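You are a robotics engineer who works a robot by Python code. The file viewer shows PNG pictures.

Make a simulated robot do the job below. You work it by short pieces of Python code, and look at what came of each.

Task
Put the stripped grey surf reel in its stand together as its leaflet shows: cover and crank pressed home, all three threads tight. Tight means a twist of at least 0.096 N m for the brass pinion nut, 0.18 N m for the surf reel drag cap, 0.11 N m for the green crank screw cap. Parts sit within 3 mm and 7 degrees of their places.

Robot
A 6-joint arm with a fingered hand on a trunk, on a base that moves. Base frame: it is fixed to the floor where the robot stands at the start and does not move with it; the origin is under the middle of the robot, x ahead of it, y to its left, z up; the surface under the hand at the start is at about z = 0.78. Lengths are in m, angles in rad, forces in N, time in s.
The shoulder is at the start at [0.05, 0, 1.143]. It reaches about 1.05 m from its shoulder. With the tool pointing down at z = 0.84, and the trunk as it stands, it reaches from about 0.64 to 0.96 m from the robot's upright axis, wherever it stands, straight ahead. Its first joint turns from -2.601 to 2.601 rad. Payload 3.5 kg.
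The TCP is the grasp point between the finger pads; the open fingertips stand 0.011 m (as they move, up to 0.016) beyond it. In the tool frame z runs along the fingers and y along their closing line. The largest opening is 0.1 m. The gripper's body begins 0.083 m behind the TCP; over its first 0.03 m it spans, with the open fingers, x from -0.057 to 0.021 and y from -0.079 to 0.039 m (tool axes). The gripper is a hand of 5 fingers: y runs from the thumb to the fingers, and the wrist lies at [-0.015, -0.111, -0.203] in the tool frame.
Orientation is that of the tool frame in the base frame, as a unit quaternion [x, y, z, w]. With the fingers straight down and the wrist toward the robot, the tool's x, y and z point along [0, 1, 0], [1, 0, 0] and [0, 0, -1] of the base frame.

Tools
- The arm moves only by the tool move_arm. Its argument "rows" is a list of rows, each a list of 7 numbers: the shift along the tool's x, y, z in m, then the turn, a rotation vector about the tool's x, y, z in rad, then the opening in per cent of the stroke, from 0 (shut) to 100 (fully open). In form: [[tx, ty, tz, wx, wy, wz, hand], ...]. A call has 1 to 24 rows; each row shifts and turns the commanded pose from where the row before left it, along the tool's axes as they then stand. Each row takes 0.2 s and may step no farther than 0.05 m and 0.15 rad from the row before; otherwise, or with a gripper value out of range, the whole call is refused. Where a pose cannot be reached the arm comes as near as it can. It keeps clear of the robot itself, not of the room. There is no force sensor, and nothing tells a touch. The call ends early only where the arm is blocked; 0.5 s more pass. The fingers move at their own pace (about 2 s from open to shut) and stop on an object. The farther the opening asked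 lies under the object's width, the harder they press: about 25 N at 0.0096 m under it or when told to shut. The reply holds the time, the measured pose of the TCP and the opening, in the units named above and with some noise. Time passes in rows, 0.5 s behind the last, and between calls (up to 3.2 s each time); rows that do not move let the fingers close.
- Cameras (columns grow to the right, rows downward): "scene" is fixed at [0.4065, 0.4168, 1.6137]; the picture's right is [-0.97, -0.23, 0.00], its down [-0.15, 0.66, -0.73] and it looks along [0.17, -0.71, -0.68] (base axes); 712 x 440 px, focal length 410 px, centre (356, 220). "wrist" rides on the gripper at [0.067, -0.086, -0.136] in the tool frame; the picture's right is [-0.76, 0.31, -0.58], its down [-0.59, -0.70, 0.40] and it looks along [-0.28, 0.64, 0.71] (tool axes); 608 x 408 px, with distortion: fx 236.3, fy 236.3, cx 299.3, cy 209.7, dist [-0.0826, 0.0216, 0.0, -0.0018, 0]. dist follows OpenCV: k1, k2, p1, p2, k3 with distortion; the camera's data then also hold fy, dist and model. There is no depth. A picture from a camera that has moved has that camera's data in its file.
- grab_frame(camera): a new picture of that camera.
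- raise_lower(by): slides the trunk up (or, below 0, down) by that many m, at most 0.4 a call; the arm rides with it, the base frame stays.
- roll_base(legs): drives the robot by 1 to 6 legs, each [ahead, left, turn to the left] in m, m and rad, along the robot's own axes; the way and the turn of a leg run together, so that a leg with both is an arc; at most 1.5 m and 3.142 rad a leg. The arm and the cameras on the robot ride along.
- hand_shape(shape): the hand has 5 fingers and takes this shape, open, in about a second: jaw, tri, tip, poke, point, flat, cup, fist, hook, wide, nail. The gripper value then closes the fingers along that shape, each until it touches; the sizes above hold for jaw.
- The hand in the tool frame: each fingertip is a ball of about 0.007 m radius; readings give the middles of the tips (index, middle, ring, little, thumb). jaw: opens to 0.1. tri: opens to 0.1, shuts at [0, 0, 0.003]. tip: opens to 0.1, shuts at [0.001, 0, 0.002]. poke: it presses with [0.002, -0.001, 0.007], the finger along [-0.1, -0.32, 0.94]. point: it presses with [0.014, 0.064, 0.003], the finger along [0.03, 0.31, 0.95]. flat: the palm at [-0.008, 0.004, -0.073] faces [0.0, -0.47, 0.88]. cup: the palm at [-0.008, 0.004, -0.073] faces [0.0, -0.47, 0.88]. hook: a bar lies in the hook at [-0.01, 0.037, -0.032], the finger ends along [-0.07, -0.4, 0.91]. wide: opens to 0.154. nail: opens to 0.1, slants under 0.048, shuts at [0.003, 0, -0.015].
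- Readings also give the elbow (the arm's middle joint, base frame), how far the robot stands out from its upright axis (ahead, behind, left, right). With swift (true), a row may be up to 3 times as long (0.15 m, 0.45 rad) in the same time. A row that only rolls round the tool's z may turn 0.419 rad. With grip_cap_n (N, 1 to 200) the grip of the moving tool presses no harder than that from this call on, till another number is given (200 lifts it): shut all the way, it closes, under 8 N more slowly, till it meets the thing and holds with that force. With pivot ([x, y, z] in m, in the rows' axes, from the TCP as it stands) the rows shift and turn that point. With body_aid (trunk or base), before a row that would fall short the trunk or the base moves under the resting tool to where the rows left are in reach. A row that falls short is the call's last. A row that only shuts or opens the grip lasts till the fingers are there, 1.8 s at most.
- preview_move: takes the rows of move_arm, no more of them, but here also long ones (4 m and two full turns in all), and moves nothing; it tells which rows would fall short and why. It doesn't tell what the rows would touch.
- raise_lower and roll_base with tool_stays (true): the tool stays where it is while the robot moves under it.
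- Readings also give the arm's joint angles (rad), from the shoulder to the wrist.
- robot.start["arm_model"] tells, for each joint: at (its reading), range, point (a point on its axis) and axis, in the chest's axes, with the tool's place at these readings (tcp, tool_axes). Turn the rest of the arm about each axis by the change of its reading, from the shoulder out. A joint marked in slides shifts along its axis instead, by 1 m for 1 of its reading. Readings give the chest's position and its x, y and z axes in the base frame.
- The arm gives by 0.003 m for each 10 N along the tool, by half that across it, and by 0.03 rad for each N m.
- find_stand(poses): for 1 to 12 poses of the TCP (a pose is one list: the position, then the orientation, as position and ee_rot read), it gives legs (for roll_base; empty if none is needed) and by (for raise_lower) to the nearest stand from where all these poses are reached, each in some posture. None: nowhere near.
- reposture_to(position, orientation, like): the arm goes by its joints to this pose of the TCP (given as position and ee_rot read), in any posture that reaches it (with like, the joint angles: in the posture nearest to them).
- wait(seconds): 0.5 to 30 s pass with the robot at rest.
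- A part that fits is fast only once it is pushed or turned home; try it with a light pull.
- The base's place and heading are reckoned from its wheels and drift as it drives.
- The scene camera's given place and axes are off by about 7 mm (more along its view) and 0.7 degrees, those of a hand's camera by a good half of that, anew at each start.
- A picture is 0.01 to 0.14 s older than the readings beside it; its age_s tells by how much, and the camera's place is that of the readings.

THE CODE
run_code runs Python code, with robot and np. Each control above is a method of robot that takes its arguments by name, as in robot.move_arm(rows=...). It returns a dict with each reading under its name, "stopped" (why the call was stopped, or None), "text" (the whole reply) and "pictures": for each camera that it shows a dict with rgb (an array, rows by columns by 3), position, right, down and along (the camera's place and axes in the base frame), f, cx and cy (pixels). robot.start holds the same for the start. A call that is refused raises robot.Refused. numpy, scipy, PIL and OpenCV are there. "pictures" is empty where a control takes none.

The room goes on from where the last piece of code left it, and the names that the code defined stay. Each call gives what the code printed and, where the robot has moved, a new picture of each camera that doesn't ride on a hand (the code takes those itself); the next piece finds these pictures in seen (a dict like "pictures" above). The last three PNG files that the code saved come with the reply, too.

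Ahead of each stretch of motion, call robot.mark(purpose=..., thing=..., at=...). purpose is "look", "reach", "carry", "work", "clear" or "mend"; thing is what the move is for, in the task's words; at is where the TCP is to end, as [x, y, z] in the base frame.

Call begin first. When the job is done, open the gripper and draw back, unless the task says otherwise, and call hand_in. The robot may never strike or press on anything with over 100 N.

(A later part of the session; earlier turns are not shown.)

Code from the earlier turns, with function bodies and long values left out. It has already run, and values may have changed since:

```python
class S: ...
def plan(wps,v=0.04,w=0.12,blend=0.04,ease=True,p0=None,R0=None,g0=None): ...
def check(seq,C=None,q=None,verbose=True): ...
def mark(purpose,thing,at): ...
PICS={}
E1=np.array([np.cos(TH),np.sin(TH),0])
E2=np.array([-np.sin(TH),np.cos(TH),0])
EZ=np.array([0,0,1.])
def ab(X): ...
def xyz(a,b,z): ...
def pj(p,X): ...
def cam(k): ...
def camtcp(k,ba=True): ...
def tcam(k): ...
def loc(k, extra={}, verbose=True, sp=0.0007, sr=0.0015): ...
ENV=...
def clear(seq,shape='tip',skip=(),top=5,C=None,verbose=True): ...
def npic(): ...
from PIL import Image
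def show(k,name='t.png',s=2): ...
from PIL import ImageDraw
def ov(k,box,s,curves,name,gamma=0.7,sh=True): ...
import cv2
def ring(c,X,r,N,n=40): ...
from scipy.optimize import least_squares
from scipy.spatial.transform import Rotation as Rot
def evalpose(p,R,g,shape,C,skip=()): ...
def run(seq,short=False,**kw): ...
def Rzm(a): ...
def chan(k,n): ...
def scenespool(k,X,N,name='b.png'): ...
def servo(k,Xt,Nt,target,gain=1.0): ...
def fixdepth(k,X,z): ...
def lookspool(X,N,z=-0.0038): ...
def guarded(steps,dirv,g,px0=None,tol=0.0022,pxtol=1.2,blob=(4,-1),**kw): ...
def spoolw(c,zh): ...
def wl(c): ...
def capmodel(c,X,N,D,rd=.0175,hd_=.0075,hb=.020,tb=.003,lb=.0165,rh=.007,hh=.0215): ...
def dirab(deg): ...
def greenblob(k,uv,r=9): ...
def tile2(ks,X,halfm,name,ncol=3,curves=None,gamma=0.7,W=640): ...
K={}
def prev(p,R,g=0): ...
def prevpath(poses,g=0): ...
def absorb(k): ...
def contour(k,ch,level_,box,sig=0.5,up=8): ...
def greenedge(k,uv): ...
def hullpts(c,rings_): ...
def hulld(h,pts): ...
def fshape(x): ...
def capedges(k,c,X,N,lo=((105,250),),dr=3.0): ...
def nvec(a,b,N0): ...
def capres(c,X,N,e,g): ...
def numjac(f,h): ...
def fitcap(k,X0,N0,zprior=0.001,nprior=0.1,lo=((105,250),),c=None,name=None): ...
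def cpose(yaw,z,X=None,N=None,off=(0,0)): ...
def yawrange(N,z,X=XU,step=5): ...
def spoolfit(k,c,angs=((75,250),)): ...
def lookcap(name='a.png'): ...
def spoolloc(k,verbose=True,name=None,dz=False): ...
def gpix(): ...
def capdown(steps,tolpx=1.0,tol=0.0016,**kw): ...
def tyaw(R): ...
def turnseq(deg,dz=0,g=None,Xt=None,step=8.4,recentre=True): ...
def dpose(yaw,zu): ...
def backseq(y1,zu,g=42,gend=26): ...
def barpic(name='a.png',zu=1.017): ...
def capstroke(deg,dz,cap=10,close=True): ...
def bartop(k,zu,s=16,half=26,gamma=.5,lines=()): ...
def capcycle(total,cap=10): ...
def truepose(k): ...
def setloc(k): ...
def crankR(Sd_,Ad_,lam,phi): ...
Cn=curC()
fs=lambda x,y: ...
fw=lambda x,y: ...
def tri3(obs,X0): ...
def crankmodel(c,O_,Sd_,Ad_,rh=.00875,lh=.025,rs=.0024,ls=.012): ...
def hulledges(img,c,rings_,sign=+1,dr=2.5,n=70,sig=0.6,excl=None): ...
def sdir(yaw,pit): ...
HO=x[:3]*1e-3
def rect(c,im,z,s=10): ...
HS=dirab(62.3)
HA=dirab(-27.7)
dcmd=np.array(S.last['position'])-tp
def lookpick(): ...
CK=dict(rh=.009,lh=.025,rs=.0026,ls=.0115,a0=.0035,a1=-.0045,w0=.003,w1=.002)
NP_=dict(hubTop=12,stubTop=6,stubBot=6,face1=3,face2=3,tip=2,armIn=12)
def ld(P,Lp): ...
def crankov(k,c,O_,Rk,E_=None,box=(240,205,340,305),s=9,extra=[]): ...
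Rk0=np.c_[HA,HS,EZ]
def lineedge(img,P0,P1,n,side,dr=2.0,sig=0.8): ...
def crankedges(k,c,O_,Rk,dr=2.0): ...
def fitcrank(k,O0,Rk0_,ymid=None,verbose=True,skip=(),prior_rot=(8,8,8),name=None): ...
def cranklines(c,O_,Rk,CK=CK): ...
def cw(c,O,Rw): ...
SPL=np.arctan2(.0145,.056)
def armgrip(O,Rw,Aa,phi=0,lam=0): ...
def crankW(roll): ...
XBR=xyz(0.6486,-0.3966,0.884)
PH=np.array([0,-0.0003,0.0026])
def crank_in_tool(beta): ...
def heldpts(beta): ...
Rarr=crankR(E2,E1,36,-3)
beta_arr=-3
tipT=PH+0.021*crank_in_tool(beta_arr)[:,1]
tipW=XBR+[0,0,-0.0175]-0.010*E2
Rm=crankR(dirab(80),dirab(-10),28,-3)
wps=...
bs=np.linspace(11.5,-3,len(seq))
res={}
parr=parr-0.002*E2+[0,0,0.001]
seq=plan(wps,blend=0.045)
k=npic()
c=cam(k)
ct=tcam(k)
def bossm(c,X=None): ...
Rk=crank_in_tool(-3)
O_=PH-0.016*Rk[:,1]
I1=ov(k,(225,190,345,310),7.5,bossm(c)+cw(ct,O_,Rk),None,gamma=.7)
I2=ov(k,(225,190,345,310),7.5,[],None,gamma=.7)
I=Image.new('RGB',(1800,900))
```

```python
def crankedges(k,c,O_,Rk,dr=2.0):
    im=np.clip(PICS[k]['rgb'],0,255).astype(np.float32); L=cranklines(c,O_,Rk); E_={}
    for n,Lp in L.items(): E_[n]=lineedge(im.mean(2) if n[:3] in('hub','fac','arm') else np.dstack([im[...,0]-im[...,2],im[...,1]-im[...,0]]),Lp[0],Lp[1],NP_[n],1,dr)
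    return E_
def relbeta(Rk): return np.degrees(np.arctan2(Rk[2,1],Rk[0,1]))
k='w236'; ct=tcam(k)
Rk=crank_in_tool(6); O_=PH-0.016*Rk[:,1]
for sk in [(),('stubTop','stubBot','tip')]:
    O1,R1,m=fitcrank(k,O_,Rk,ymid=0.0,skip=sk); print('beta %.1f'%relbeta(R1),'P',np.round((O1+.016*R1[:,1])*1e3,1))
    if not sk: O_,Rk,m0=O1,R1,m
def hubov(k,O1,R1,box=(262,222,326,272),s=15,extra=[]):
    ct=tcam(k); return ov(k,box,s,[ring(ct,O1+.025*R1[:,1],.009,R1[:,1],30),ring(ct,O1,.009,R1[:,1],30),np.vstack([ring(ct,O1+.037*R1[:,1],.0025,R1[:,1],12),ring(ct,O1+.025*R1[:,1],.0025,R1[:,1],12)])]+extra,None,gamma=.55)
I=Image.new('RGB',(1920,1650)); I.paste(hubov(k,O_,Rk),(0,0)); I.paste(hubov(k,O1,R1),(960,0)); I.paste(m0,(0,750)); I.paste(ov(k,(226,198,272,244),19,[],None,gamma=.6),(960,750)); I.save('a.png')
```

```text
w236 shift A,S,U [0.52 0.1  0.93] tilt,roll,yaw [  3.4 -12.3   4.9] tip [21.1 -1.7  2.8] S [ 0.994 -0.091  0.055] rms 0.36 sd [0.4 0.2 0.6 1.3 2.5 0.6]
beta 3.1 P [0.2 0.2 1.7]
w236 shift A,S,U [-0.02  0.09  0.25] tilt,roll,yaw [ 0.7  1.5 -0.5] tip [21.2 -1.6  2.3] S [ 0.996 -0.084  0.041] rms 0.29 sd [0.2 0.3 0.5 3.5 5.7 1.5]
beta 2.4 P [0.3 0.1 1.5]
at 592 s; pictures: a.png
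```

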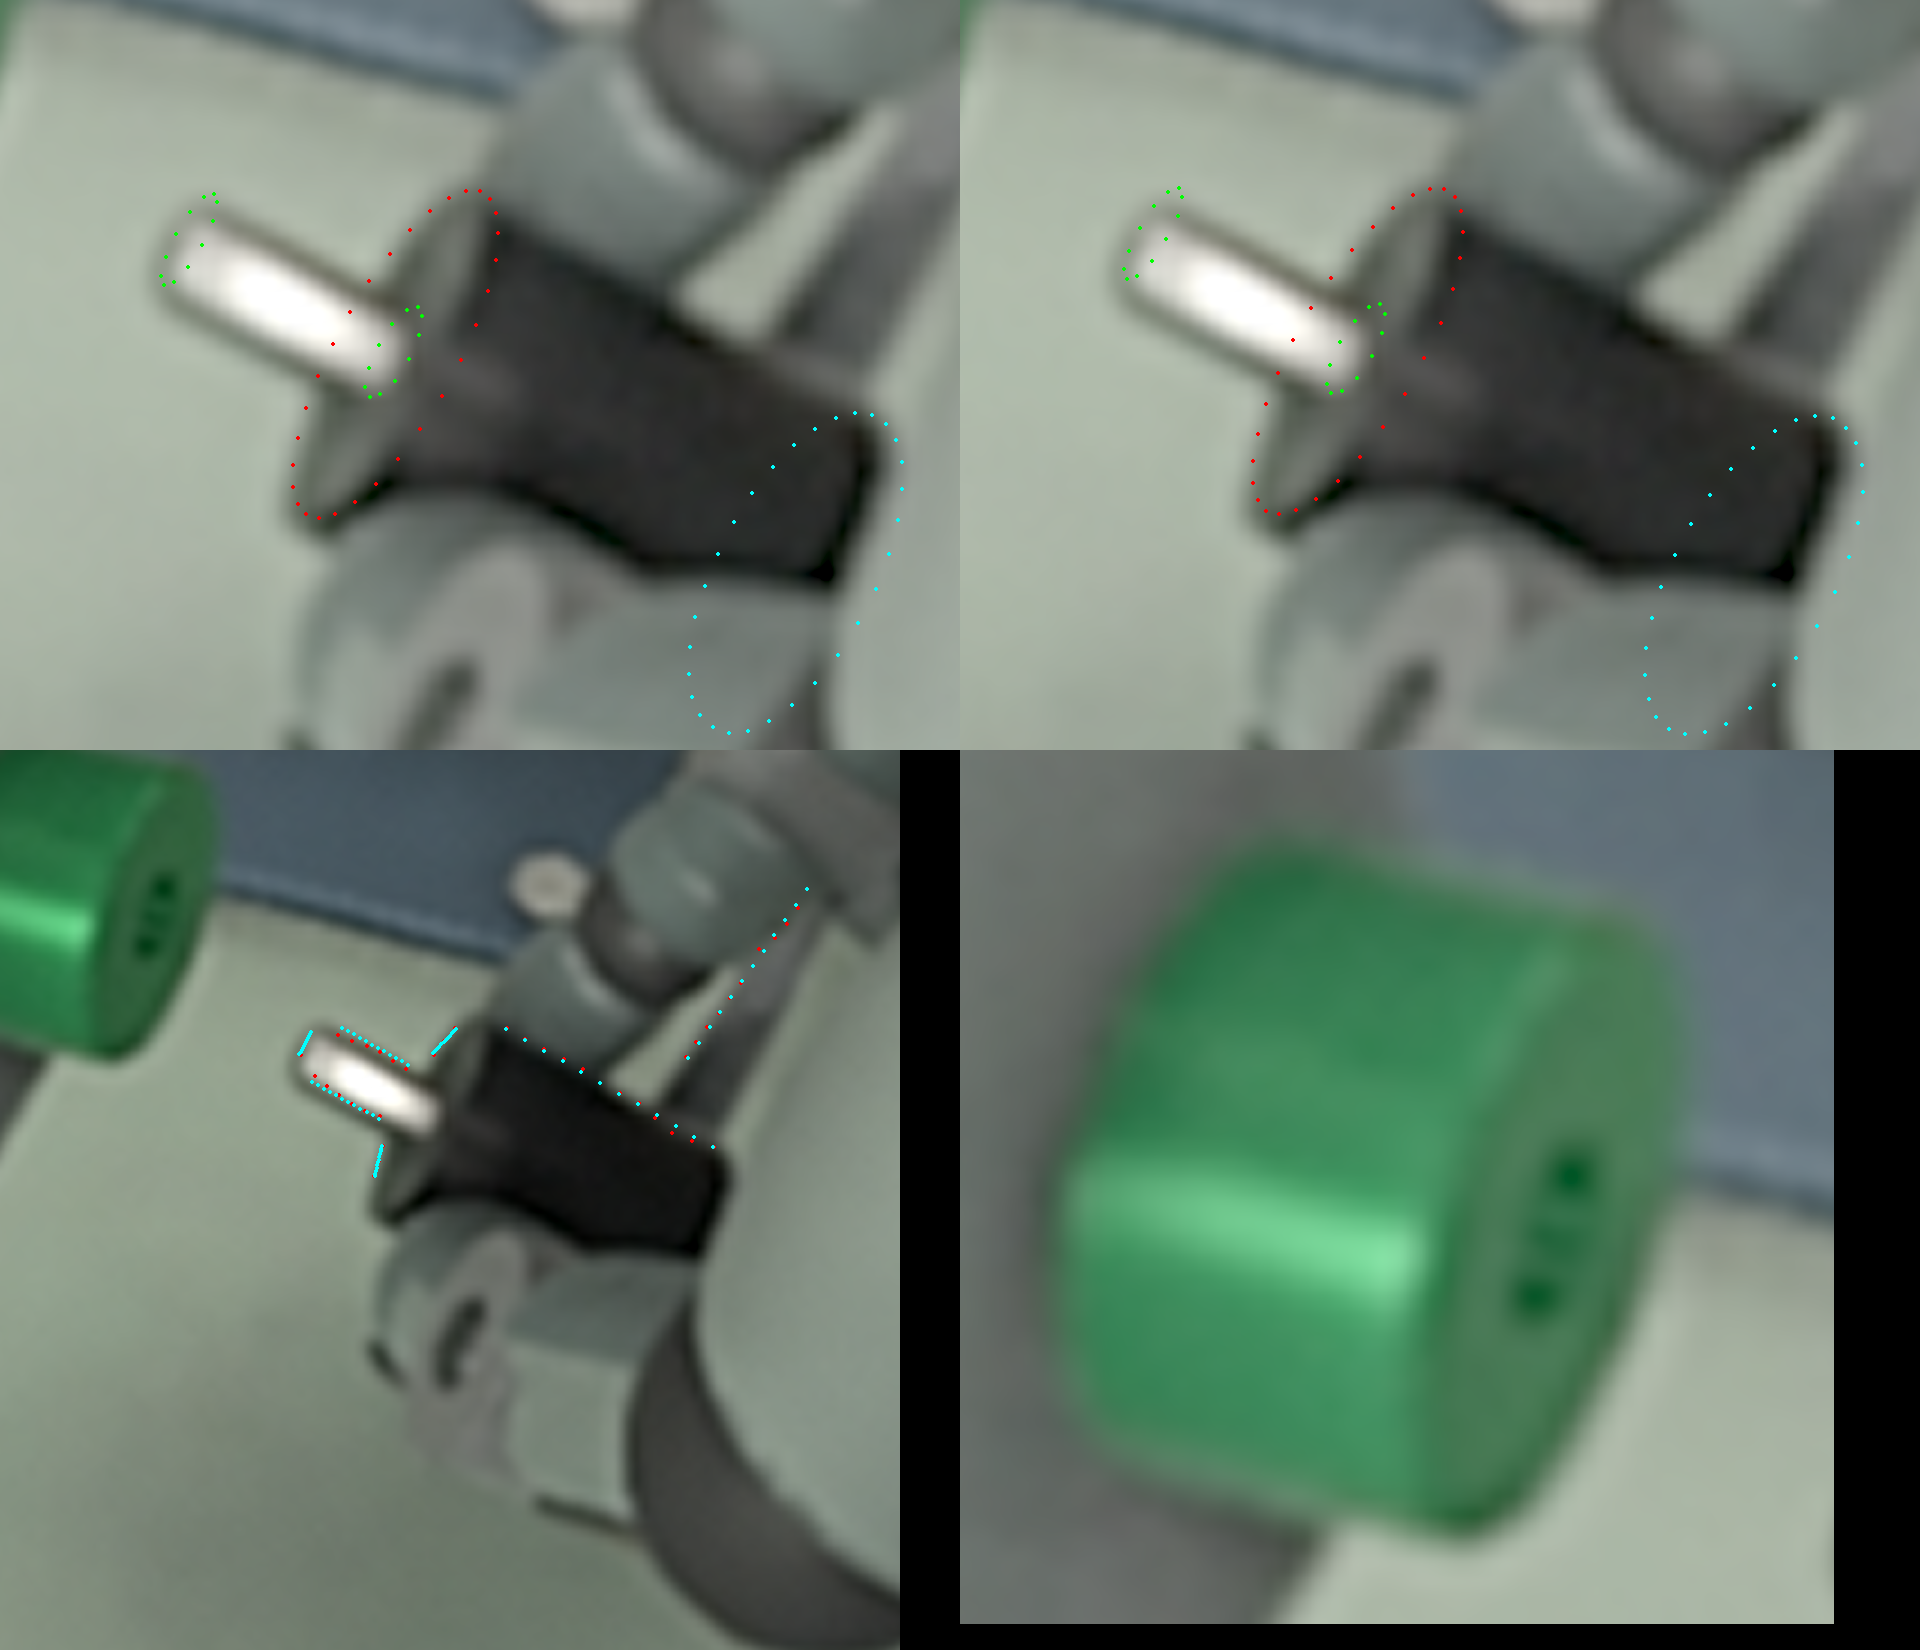

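```python
def fitboss(k,c=None,verbose=True,X0=None,fixr=None):
    "boss face centre from its green outline; depth along the ray is held by the prior z"
    c=c or cam(k); X=(XBR if X0 is None else X0).copy(); r=fixr or .0107; g=chan(k,'gr')
    for it in range(3):
        rr=[(X,r,E2),(X+.010*E2,r,E2)]; u0=pj(c,(X+.009*E2)[None])[0]; d=pj(c,X[None])[0]-u0; d/=np.linalg.norm(d)
        e=hulledges(g,c,rr,sign=-1,dr=2.5,n=90,sig=.7,excl=lambda p:(p-u0)@d<1)
        def f(x):
            Xx=X+(x[0]*E1+x[1]*E2)*1e-3; return np.r_[hulld(hullpts(c,[(Xx,r+x[2]*1e-3,E2),(Xx+.010*E2,r+x[2]*1e-3,E2)]),e),x[2]*(100 if fixr else .01)]
        s=least_squares(f,np.zeros(3),jac=numjac(f,np.ones(3)*.05),loss='soft_l1',f_scale=.25); X=X+(s.x[0]*E1+s.x[1]*E2)*1e-3; r+=s.x[2]*1e-3
    if verbose: print(k,'boss',np.round(ab(X),4),'r %.2f'%(r*1e3),'n',len(e),'rms %.2f'%s.fun.std())
    return X,r,e
Xb,rb_,e=fitboss('w236')
c=cam('w236'); g=cv2.GaussianBlur(chan('w236','g'),(0,0),.5)
u=pj(c,Xb[None])[0]; print('model hole px',u,'dark spots mid',(226+(1555-960+.5)/19-.5,198+(1235-750+.5)/19-.5))
tp,Rt=camtcp('w236'); off=np.array(S.last['position'])-tp; print('reported-true',np.round(off*1e3,1))
Rk=crank_in_tool(4.5); Rk=Rot.from_rotvec([0,0,np.radians(-4)]).as_matrix()@Rk; PH=np.array([.0002,0,.002])
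tip=tp+Rt@(PH+.021*Rk[:,1]); print('tip rel boss (a,b,z) mm',np.round((tip-Xb)@np.c_[E1,E2,EZ]*1e3,1),'S world',np.round((Rt@Rk[:,1])@np.c_[E1,E2,EZ],3))
XB=Xb.copy()
def pinchpose(tilt,lean,tipb,tipz,yaw=3,pitch=-3,da=0):
    "hand pose that has the stub's tip at (da, tipb, tipz) from the hole when the stub is tilted up by tilt"
    t=np.radians(tilt); P_=XB+da*E1+(tipb-.021*np.cos(t))*E2+(tipz-.021*np.sin(t))*EZ
    R=crankR(dirab(90-yaw),dirab(-yaw),lean,pitch); return P_-R@PH+off,R
zc=-(rb_+.0025)
seq=[(*pinchpose(33,36,-.002,zc-.003,yaw=1),0),(*pinchpose(33,35,.004,zc-.0015,yaw=2),0)]
for t,l in zip(np.linspace(28,-3,7),np.linspace(34,27,7)): seq.append((*pinchpose(t,l,.005,zc+.0003*(t>0)),0))
clear(seq,'tip'); print(prevpath([(s[0],s[1]) for s in seq])); print([np.round(ab(s[0]),4) for s in seq],ab(S.p))
```

```text
w236 boss [ 0.6477 -0.3966  0.884 ] r 11.26 n 52 rms 0.45
model hole px [256.6128 222.876 ] dark spots mid (256.8421052631579, 223.05263157894737)
reported-true [0.8 1.7 1.2]
tip rel boss (a,b,z) mm [  2.5  -9.9 -17.3] S world [-0.04   0.851  0.523]
  clear: boss 5(thumb@3), body 14(index@1), armR 22(index@8), bail 35(palm@8), stem 35(index@8)
(True, 'every row is in reach')
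[array([ 0.6481, -0.4157,  0.8585]), array([ 0.6481, -0.4097,  0.86  ]), array([ 0.6481, -0.4096,  0.8634]), array([ 0.6481, -0.4104,  0.8651]), array([ 0.6481, -0.411 ,  0.8669]), array([ 0.6481, -0.4115,  0.8688]), array([ 0.6481, -0.4118,  0.8707]), array([ 0.6481, -0.4119,  0.8726]), array([ 0.6481, -0.4119,  0.8742])] [ 0.6494 -0.4251  0.8572]
at 592 s; pictures: scene
```

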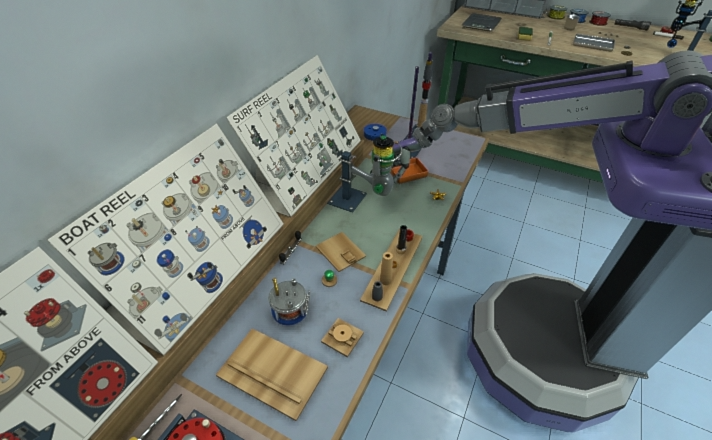

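```python
import inspect
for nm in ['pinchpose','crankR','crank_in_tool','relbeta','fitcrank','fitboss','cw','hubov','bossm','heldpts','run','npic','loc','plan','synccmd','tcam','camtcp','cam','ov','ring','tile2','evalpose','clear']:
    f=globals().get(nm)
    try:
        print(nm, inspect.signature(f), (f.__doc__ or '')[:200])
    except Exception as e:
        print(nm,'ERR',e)
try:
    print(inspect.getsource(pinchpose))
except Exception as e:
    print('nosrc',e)
for s in seq:
    print([np.round(x,4) if not hasattr(x,'as_quat') else np.round(x.as_quat(),3) for x in s])
print(S.p,S.g,off)
```

```text
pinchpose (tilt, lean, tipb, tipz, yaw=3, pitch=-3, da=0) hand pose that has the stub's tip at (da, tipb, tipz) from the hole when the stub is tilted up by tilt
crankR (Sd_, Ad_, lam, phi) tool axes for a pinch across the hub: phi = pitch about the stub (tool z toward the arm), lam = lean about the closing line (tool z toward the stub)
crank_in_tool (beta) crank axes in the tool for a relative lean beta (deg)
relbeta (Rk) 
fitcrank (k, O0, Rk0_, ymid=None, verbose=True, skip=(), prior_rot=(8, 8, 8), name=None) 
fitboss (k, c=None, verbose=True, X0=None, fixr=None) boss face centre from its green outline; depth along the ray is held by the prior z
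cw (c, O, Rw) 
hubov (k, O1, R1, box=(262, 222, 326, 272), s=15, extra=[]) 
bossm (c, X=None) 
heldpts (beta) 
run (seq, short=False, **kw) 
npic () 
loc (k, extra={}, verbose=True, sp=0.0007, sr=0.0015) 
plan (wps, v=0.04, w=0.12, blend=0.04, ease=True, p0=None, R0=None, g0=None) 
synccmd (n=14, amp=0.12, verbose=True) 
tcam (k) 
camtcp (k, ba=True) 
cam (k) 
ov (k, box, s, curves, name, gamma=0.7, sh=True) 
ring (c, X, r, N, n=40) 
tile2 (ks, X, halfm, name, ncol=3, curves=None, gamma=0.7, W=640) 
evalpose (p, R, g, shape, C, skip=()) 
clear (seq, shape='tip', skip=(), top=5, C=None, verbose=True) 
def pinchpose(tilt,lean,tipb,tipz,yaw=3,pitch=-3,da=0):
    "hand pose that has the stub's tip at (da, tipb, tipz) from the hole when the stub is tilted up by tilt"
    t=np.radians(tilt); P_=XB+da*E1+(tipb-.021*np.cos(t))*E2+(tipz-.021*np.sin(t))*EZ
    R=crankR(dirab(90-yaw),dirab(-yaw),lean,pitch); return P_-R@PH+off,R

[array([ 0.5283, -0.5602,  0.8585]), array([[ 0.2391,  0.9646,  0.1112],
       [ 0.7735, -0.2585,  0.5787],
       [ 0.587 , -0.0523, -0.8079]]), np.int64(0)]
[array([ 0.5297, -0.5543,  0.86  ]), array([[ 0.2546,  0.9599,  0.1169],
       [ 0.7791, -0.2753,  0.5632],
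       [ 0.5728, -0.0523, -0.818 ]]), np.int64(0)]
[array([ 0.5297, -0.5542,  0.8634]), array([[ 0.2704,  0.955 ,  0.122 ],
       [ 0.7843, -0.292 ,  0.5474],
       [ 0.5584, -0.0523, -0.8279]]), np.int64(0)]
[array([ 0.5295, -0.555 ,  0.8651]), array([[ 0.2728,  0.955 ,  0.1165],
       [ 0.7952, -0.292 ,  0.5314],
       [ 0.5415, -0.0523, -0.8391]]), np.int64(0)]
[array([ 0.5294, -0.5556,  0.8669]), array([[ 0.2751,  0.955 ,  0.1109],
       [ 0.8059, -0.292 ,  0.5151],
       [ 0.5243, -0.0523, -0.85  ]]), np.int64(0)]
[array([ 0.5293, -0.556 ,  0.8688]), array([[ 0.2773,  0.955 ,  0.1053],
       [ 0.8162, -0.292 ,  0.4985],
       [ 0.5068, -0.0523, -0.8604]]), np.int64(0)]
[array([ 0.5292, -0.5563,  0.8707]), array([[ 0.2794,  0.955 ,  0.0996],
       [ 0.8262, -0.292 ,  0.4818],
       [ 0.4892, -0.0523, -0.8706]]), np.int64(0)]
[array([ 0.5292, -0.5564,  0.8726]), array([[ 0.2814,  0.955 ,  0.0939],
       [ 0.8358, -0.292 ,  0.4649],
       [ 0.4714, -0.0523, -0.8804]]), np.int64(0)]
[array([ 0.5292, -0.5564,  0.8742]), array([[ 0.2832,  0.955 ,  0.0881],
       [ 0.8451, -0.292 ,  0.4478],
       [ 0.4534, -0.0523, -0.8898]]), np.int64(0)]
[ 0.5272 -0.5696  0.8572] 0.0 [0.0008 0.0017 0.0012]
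at 592 s; pictures: none, as the robot has not moved
```

```python
from PIL import Image
k=max(PICS.keys()) if isinstance(PICS,dict) else len(PICS)-1
print(list(PICS.keys())[-8:])
k='w236'
c=cam(k)
I=ov(k,(200,150,400,320),6,bossm(c),'/tmp/a.png',gamma=.6)
Image.fromarray(np.clip(PICS[k]['rgb'],0,255).astype(np.uint8)).resize((1216,816)).save('/tmp/b.png')
```

```text
['w231', 'w232', 'w233', 'w234', 'sw234', 'w235', 'sw235', 'w236']
at 592 s; pictures: a.png, b.png
```

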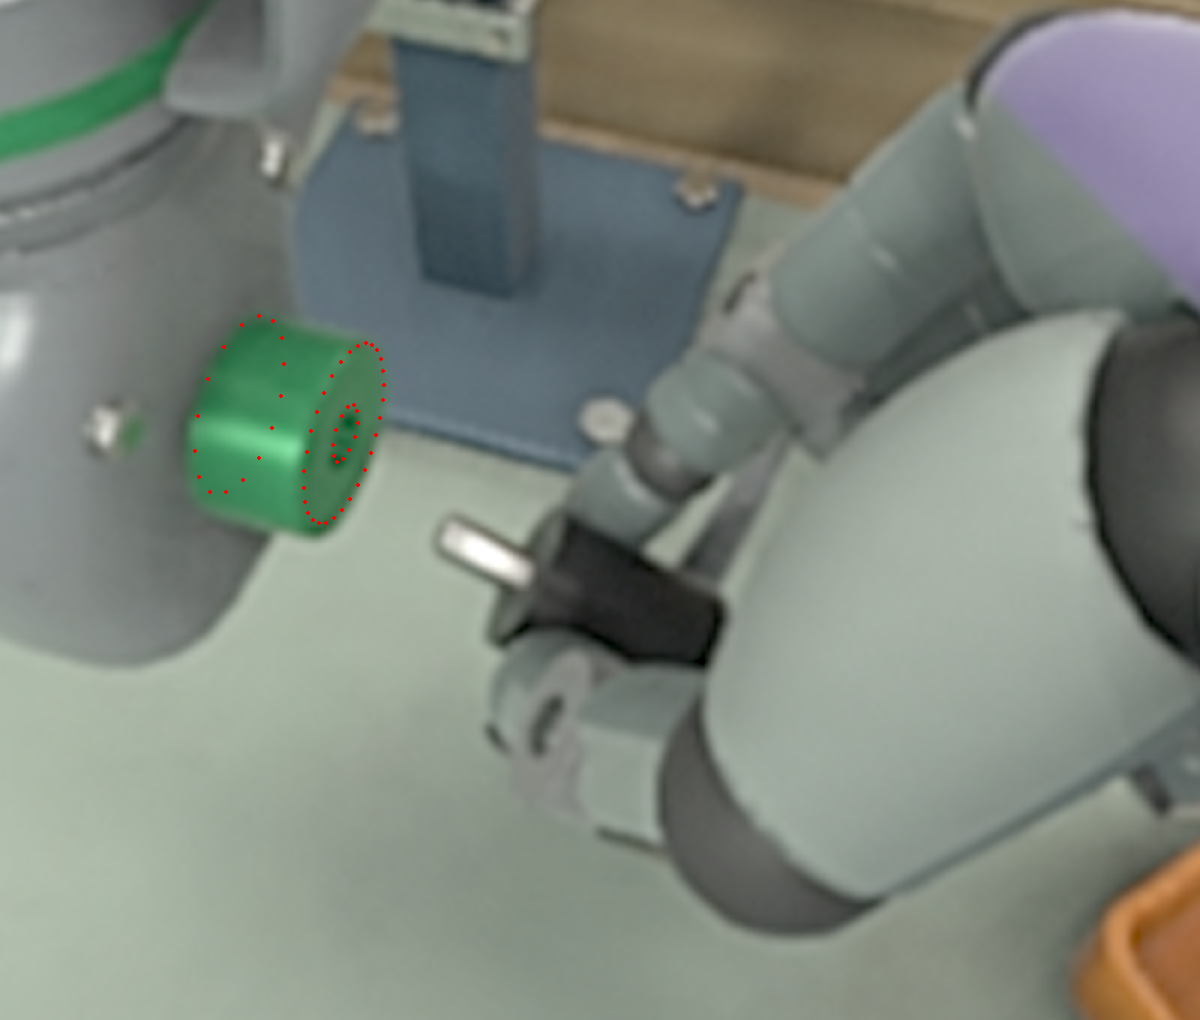

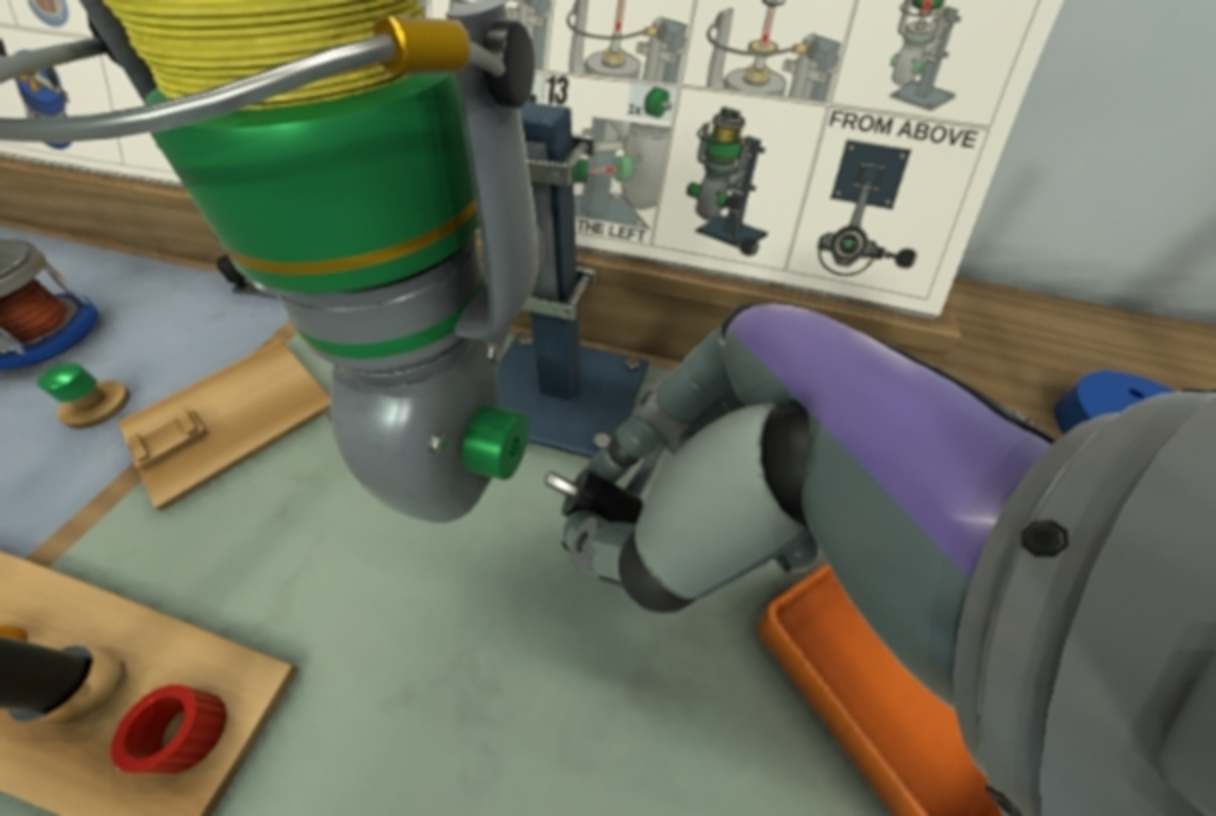

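```python
robot.mark(purpose='mend',thing='crank',at=[float(x) for x in np.round(seq[-1][0],3)]) if False else mark('mend','crank',seq[-1][0])
r=run(seq)
k=npic(); loc(k,sp=.002,sr=.003)
c=cam(k)
I=ov(k,(220,180,380,300),8,bossm(c),'/tmp/a.png',gamma=.6)
Image.fromarray(np.clip(PICS[k]['rgb'],0,255).astype(np.uint8)).resize((1216,816)).save('/tmp/b.png')
```

```text
t 593.9 pos [ 0.5302 -0.5577  0.8739] err mm [ 1.  -1.3 -0.3] rot err [0.04 0.06 0.13] w 0.0127 q [0.056, 1.279, 0.0, 0.044, 0.403, -0.614, 0.15] stop None
w237 tips [0.001, 0.0154, 0.0034] [0.0018, -0.0119, 0.0023]
loc w237 19 rms 0.13 [-1.02 -1.37  0.73] [ 0.1   0.02 -0.13] {}
at 594 s; pictures: scene, a.png, b.png
```

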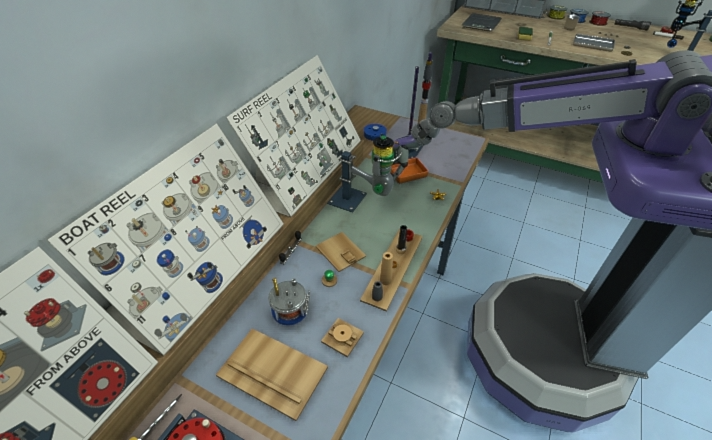

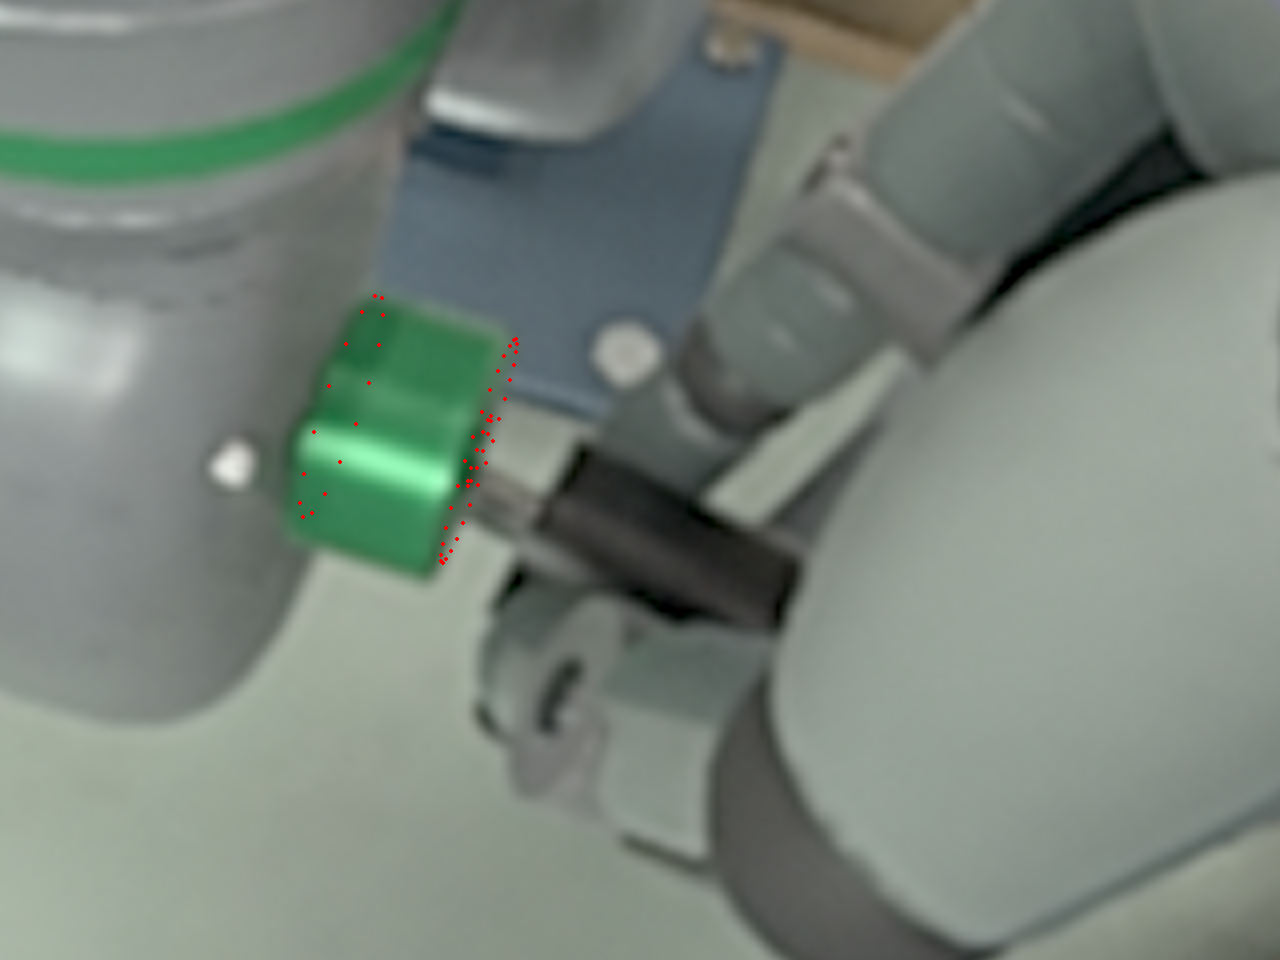

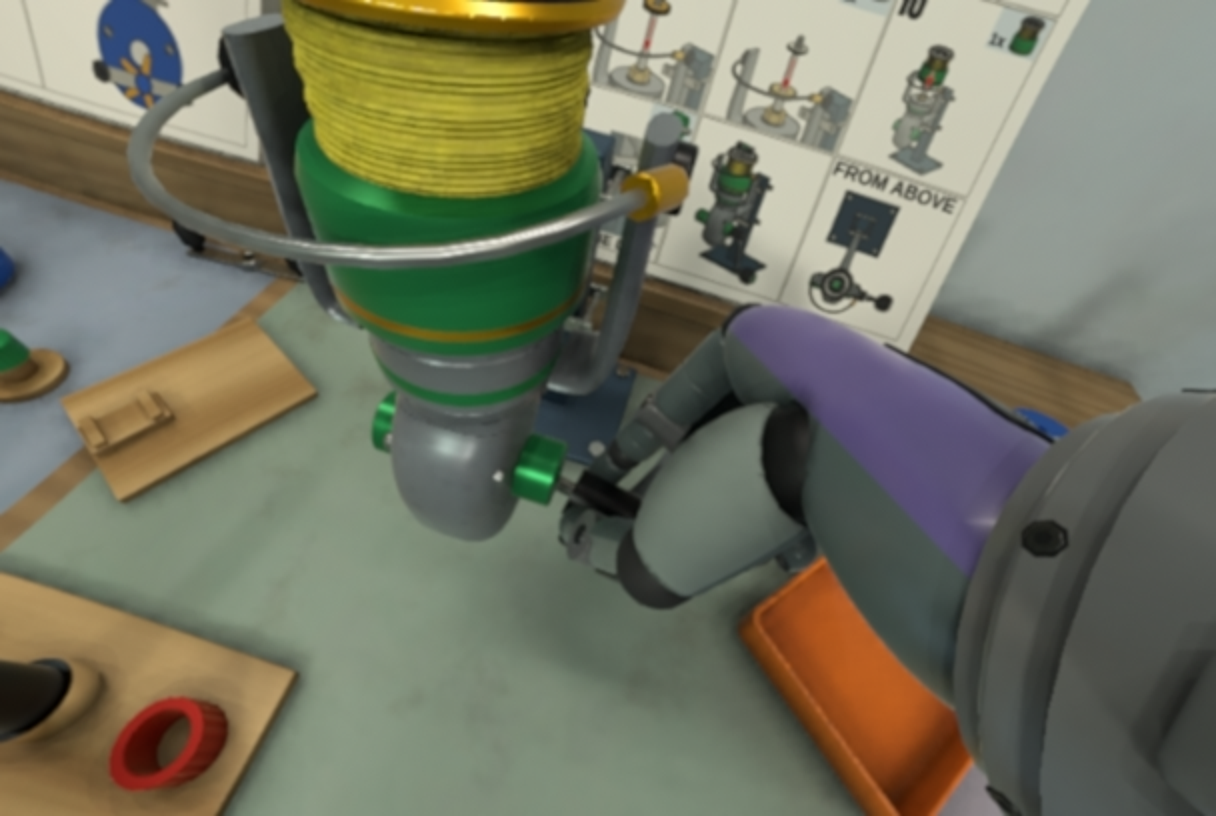

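```python
print(CK)
k='w237'
Rk0=crank_in_tool(28)@Rot.from_rotvec(np.radians([0,0,-4])).as_matrix(); O0=PH-0.016*Rk0[:,1]
O1,R1,I=fitcrank(k,O0,Rk0,ymid=0.0,skip=())
print('beta',relbeta(R1))
p_,R_=camtcp(k)
Ow=p_+R_@O1; Rw=R_@R1
def tb(v): return np.array([v@E1,v@E2,v[2]])
print('true tcp',ab(p_),'rep-true',(np.array(S.last['position'])-p_)*1e3)
print('S world',tb(Rw[:,1]),'A',tb(Rw[:,0]))
Xb,rb,e=fitboss(k)
Xb2,rb2,e=fitboss(k,fixr=.011)
tipw=Ow+.037*Rw[:,1]
print('tip-XB',tb(tipw-XB)*1e3,'tip-Xb',tb(tipw-Xb)*1e3,'pinch',tb(Ow+.016*Rw[:,1]-Xb)*1e3)
I.save('/tmp/a.png')
hubov(k,O1,R1,box=(250,210,330,275),s=15,extra=bossm(cam(k),Xb)).save('/tmp/b.png')
```

```text
{'rh': 0.009, 'lh': 0.025, 'rs': 0.0025, 'ls': 0.012, 'a0': 0.0033, 'a1': -0.0112, 'w0': 0.003, 'w1': 0.002}
w237 shift A,S,U [-0.18  0.23  0.47] tilt,roll,yaw [ 6.2 -4.  -1.7] tip [20.1  1.8  9.4] S [0.925 0.095 0.368] rms 0.32 sd [0.3 0.1 0.5 1.3 8.5 1. ]
beta 21.692594855113484
true tcp [ 0.648  -0.4131  0.8738] rep-true [ 1.4264 -0.0458  0.0958]
S world [0.1512 0.9846 0.0876] A [ 0.9881 -0.1531  0.0155]
w237 boss [ 0.6475 -0.3947  0.884 ] r 11.26 n 53 rms 0.50
w237 boss [ 0.6475 -0.3947  0.884 ] r 11.00 n 53 rms 0.40
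tip-XB [ 3.2938  5.4785 -9.5646] tip-Xb [ 3.4956  3.5789 -9.5646] pinch [  0.3203 -17.098  -11.4048]
at 594 s; pictures: a.png, b.png
```

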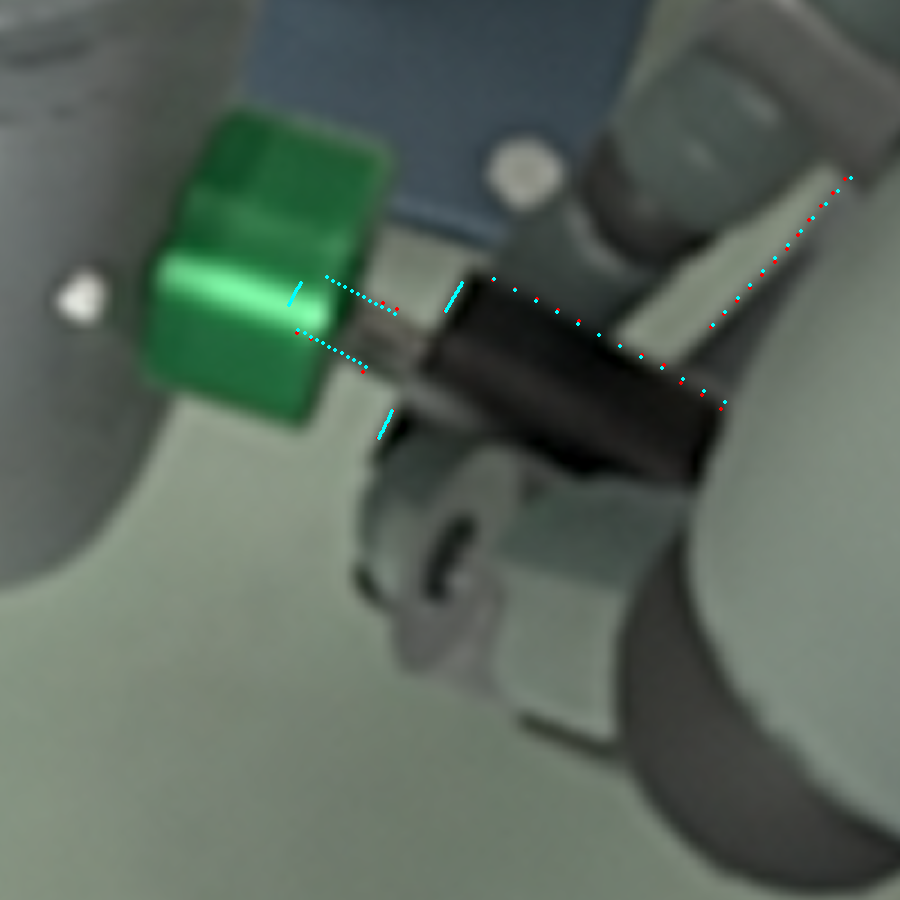

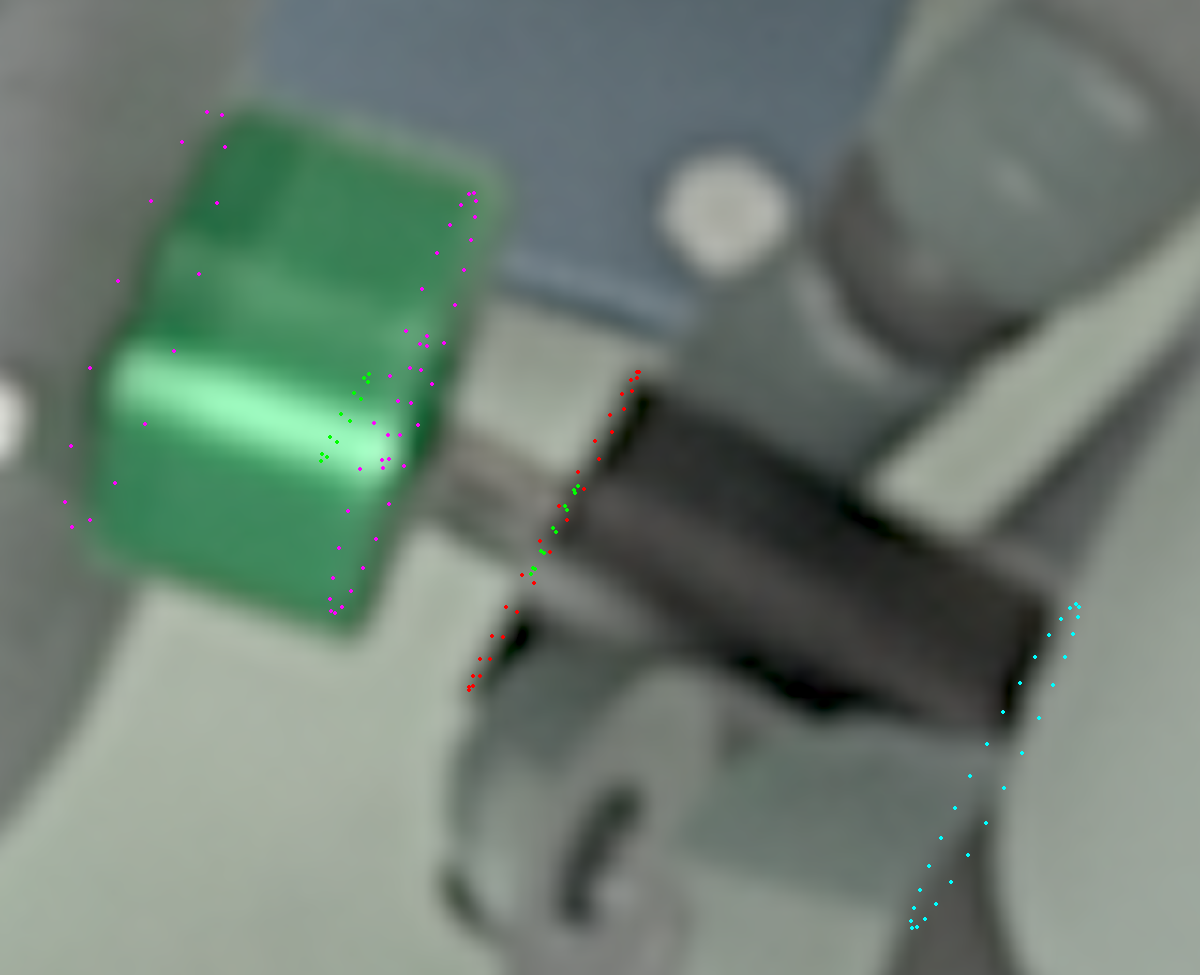

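```python
Rk0=crank_in_tool(4.5); O0=PH-0.016*Rk0[:,1]
Oa,Ra,Ia=fitcrank('w236',O0,Rk0@Rot.from_rotvec(np.radians([0,0,-3])).as_matrix(),ymid=0.0)
Oa2,Ra2,Ia2=fitcrank('w236',Oa,Ra,ymid=0.0018)
print(relbeta(Ra),relbeta(Ra2))
im=np.clip(PICS['w237']['rgb'],0,255).astype(np.float32)
box=(268,226,328,266); s=20
sub=im[box[1]:box[3],box[0]:box[2]]
big=cv2.resize(sub,None,fx=s,fy=s,interpolation=cv2.INTER_LANCZOS4)
g=np.clip((big-5)/150,0,1)**0.7*255
I=Image.fromarray(g.astype(np.uint8)); d=ImageDraw.Draw(I)
for u in range(box[0],box[2],4): d.text(((u-box[0])*s+s/2-8,0),str(u),fill='yellow'); d.line([((u-box[0])*s+s/2,12),((u-box[0])*s+s/2,22)],fill='yellow')
for v in range(box[1],box[3],4): d.text((0,(v-box[1])*s+s/2-5),str(v),fill='yellow'); d.line([(22,(v-box[1])*s+s/2),(32,(v-box[1])*s+s/2)],fill='yellow')
I.save('/tmp/a.png'); Ia.save('/tmp/b.png')
```

```text
w236 shift A,S,U [-0.8  -0.02  0.57] tilt,roll,yaw [  3.1 -29.6   7.5] tip [21.1 -1.8  2.7] S [ 0.994 -0.086  0.06 ] rms 0.43 sd [0.3 0.1 0.4 1.4 1.4 0.5]
w236 shift A,S,U [ 0.2  -0.86 -2.92] tilt,roll,yaw [-0.8 -2.5  0.4] tip [20.2 -0.1  5.4] S [ 0.994 -0.085  0.076] rms 0.43 sd [0.1 0.2 0.5 1.4 1.4 0.3]
3.4652701847600493 4.357086895516546
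at 594 s; pictures: a.png, b.png
```

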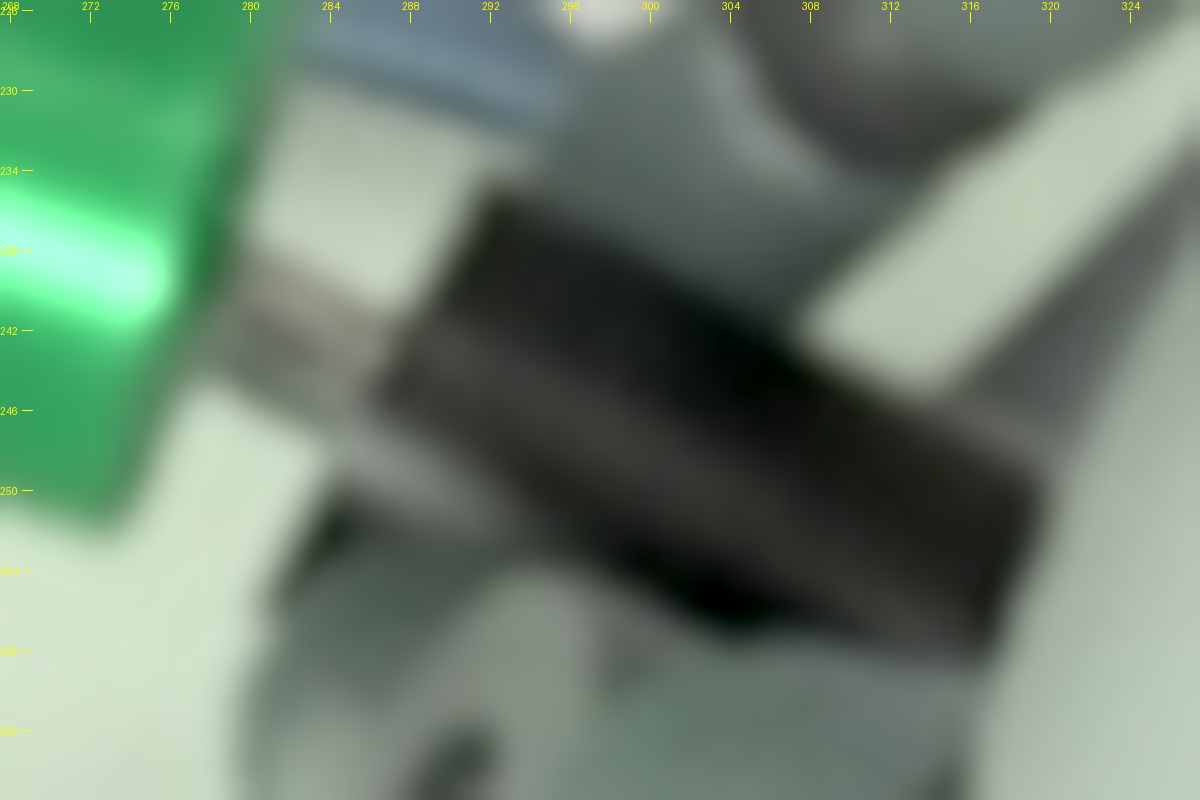

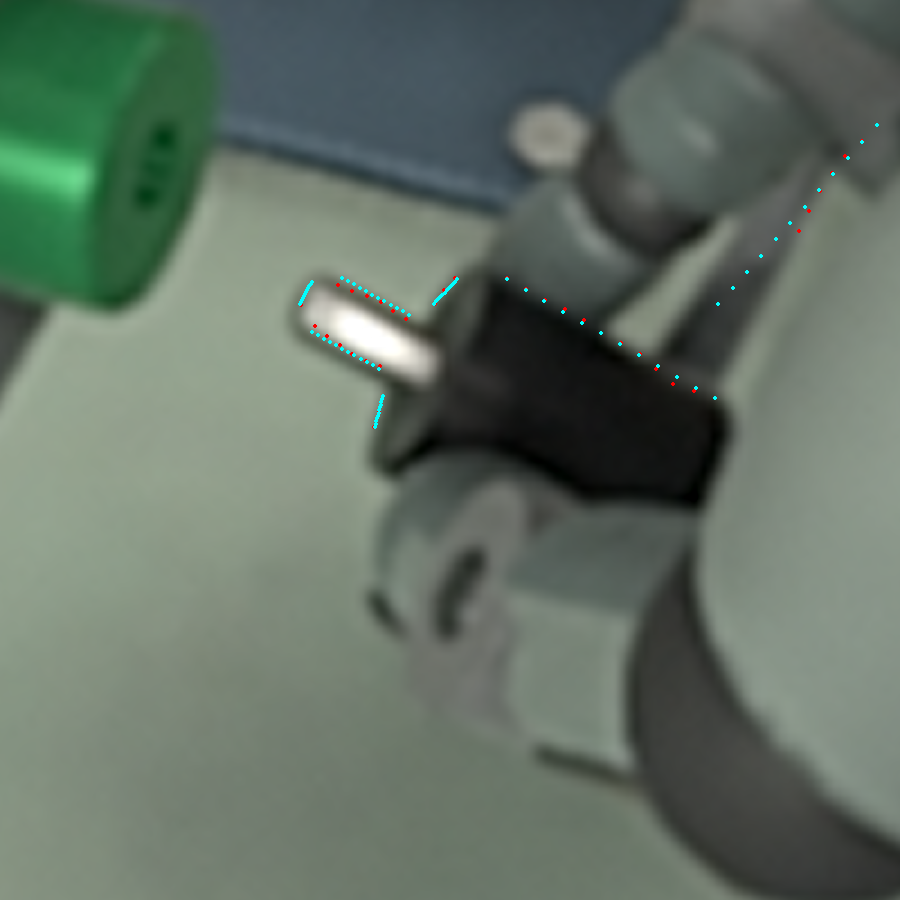

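```python
def tb(v): return np.array([v@E1,v@E2,v[2]])
def fitc2(k,O0,Rk0_,ymid=0.0,ysd=.0003,contact=None,use=None,stub=(0.0015,0.0065),verbose=True,prior_rot=(10,10,10),dr0=2.2,rimside=None):
    c=tcam(k); x=np.zeros(6); Pp=O0+0.016*Rk0_[:,1]; p_,R_=camtcp(k)
    im=np.clip(PICS[k]['rgb'],0,255).astype(np.float32); gl=im.mean(2)
    def pose(x):
        Rk=Rk0_@Rot.from_rotvec(np.radians(x[3:])).as_matrix(); return Pp+Rk0_@x[:3]*1e-3-0.016*Rk[:,1],Rk
    def lines(O_,Rk):
        L=cranklines(c,O_,Rk); A_,S_,U_=Rk.T
        sg=np.sign(np.cross(O_-c['position'],S_)@A_)
        for nm,s2 in (('stubTop',sg),('stubBot',-sg)):
            out=[]
            for t in stub:
                X=O_+(.025+t)*S_; e=np.cross(X-c['position'],S_); out.append(X+s2*CK['rs']*e/np.linalg.norm(e))
            L[nm]=pj(c,np.array(out))
        return {n:l for n,l in L.items() if use is None or n in use}
    for it in range(4):
        O_,Rk=pose(x); L=lines(O_,Rk)
        E_={n:lineedge(gl,l[0],l[1],NP_[n],1,dr0 if it<2 else 1.4) for n,l in L.items()}; E_={n:e for n,e in E_.items() if len(e)}
        def f(x):
            O_,Rk=pose(x); L=lines(O_,Rk); P_=O_+0.016*Rk[:,1]; ex=[]
            if contact is not None:
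                Xb,rr=contact; Ow=p_+R_@O_; Sw=R_@Rk[:,1]; pts=np.array([tb(Ow+s*Sw-Xb) for s in np.linspace(.025,.037,49)]); pts=pts[pts[:,1]>=min(0,pts[-1,1])]
                ex=[(np.hypot(pts[:,0],pts[:,2]).min()-rr)/.0002]
            return np.r_[np.concatenate([ld(e,L[n])/0.25 for n,e in E_.items()]),ex,(P_[1]-ymid)/ysd,x[:3]/4,x[3:]/np.array(prior_rot)]
        s=least_squares(f,x,jac=numjac(f,np.array([.05]*3+[.2]*3)),loss='soft_l1'); x=s.x
    O_,Rk=pose(x); tip=O_+.037*Rk[:,1]
    if verbose: print(k,'pinch',np.round((O_+.016*Rk[:,1])*1e3,1),'tip',np.round(tip*1e3,1),'S',np.round(Rk[:,1],3),'A',np.round(Rk[:,0],3),'beta %.1f'%relbeta(Rk),'rms',(s.fun[:-8].std()*.25).round(2),'sd',np.round(np.sqrt(np.diag(np.linalg.inv(s.jac.T@s.jac))),1),{n:(len(e),ld(e,lines(O_,Rk)[n]).mean().round(2)) for n,e in E_.items()})
    I=ov(k,(262,222,330,272),15,[np.vstack(list(E_.values())),np.vstack([np.linspace(l[0],l[1],12) for l in lines(O_,Rk).values()]),ring(c,O_+.025*Rk[:,1],.009,Rk[:,1],30),ring(c,tip,.0025,Rk[:,1],10)],None,gamma=.55)
    return O_,Rk,I
k='w237'
use=['hubTop','stubTop','stubBot','face1','face2','armIn']
O2,R2,I=fitc2(k,O1,R1,use=use)
O3,R3,I3=fitc2(k,O2,R2,use=use,contact=(Xb,.0133),ysd=.003)
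p_,R_=camtcp(k)
for O_,Rk in ((O2,R2),(O3,R3)):
    Ow=p_+R_@O_; Rw=R_@Rk; print('S',tb(Rw[:,1]).round(3),'A',tb(Rw[:,0]).round(3),'tip',(tb(Ow+.037*Rw[:,1]-Xb)*1e3).round(1),'pinch',(tb(Ow+.016*Rw[:,1]-Xb)*1e3).round(1))
I3.save('/tmp/a.png')
```

```text
w237 pinch [ 0.8 -0.4  1.4] tip [20.2  1.6  9.2] S [0.924 0.096 0.37 ] A [-0.047  0.989 -0.14 ] beta 21.8 rms 0.34 sd [0.5 0.1 1.  1.2 9.3 0.5] {'hubTop': (12, np.float64(0.04)), 'stubTop': (6, np.float64(-0.23)), 'stubBot': (6, np.float64(0.56)), 'face1': (3, np.float64(-0.05)), 'face2': (3, np.float64(-0.01)), 'armIn': (11, np.float64(-0.02))}
w237 pinch [-0.3  0.9  3.2] tip [18.7  3.4 11.8] S [0.905 0.117 0.409] A [ 0.013  0.953 -0.301] beta 24.3 rms 0.38 sd [ 0.2  0.2  0.5  1.5 11.9  0.3] {'hubTop': (12, np.float64(0.04)), 'stubTop': (6, np.float64(-0.25)), 'stubBot': (6, np.float64(0.66)), 'face1': (3, np.float64(-0.0)), 'face2': (3, np.float64(-0.04)), 'armIn': (10, np.float64(-0.01))}
S [0.152 0.985 0.086] A [ 0.986 -0.156  0.049] tip [ 3.3  3.6 -9.3] pinch [  0.1 -17.1 -11.1]
S [0.17  0.985 0.041] A [ 0.959 -0.175  0.222] tip [  4.9   3.4 -12.4] pinch [  1.3 -17.3 -13.2]
at 594 s; pictures: a.png
```

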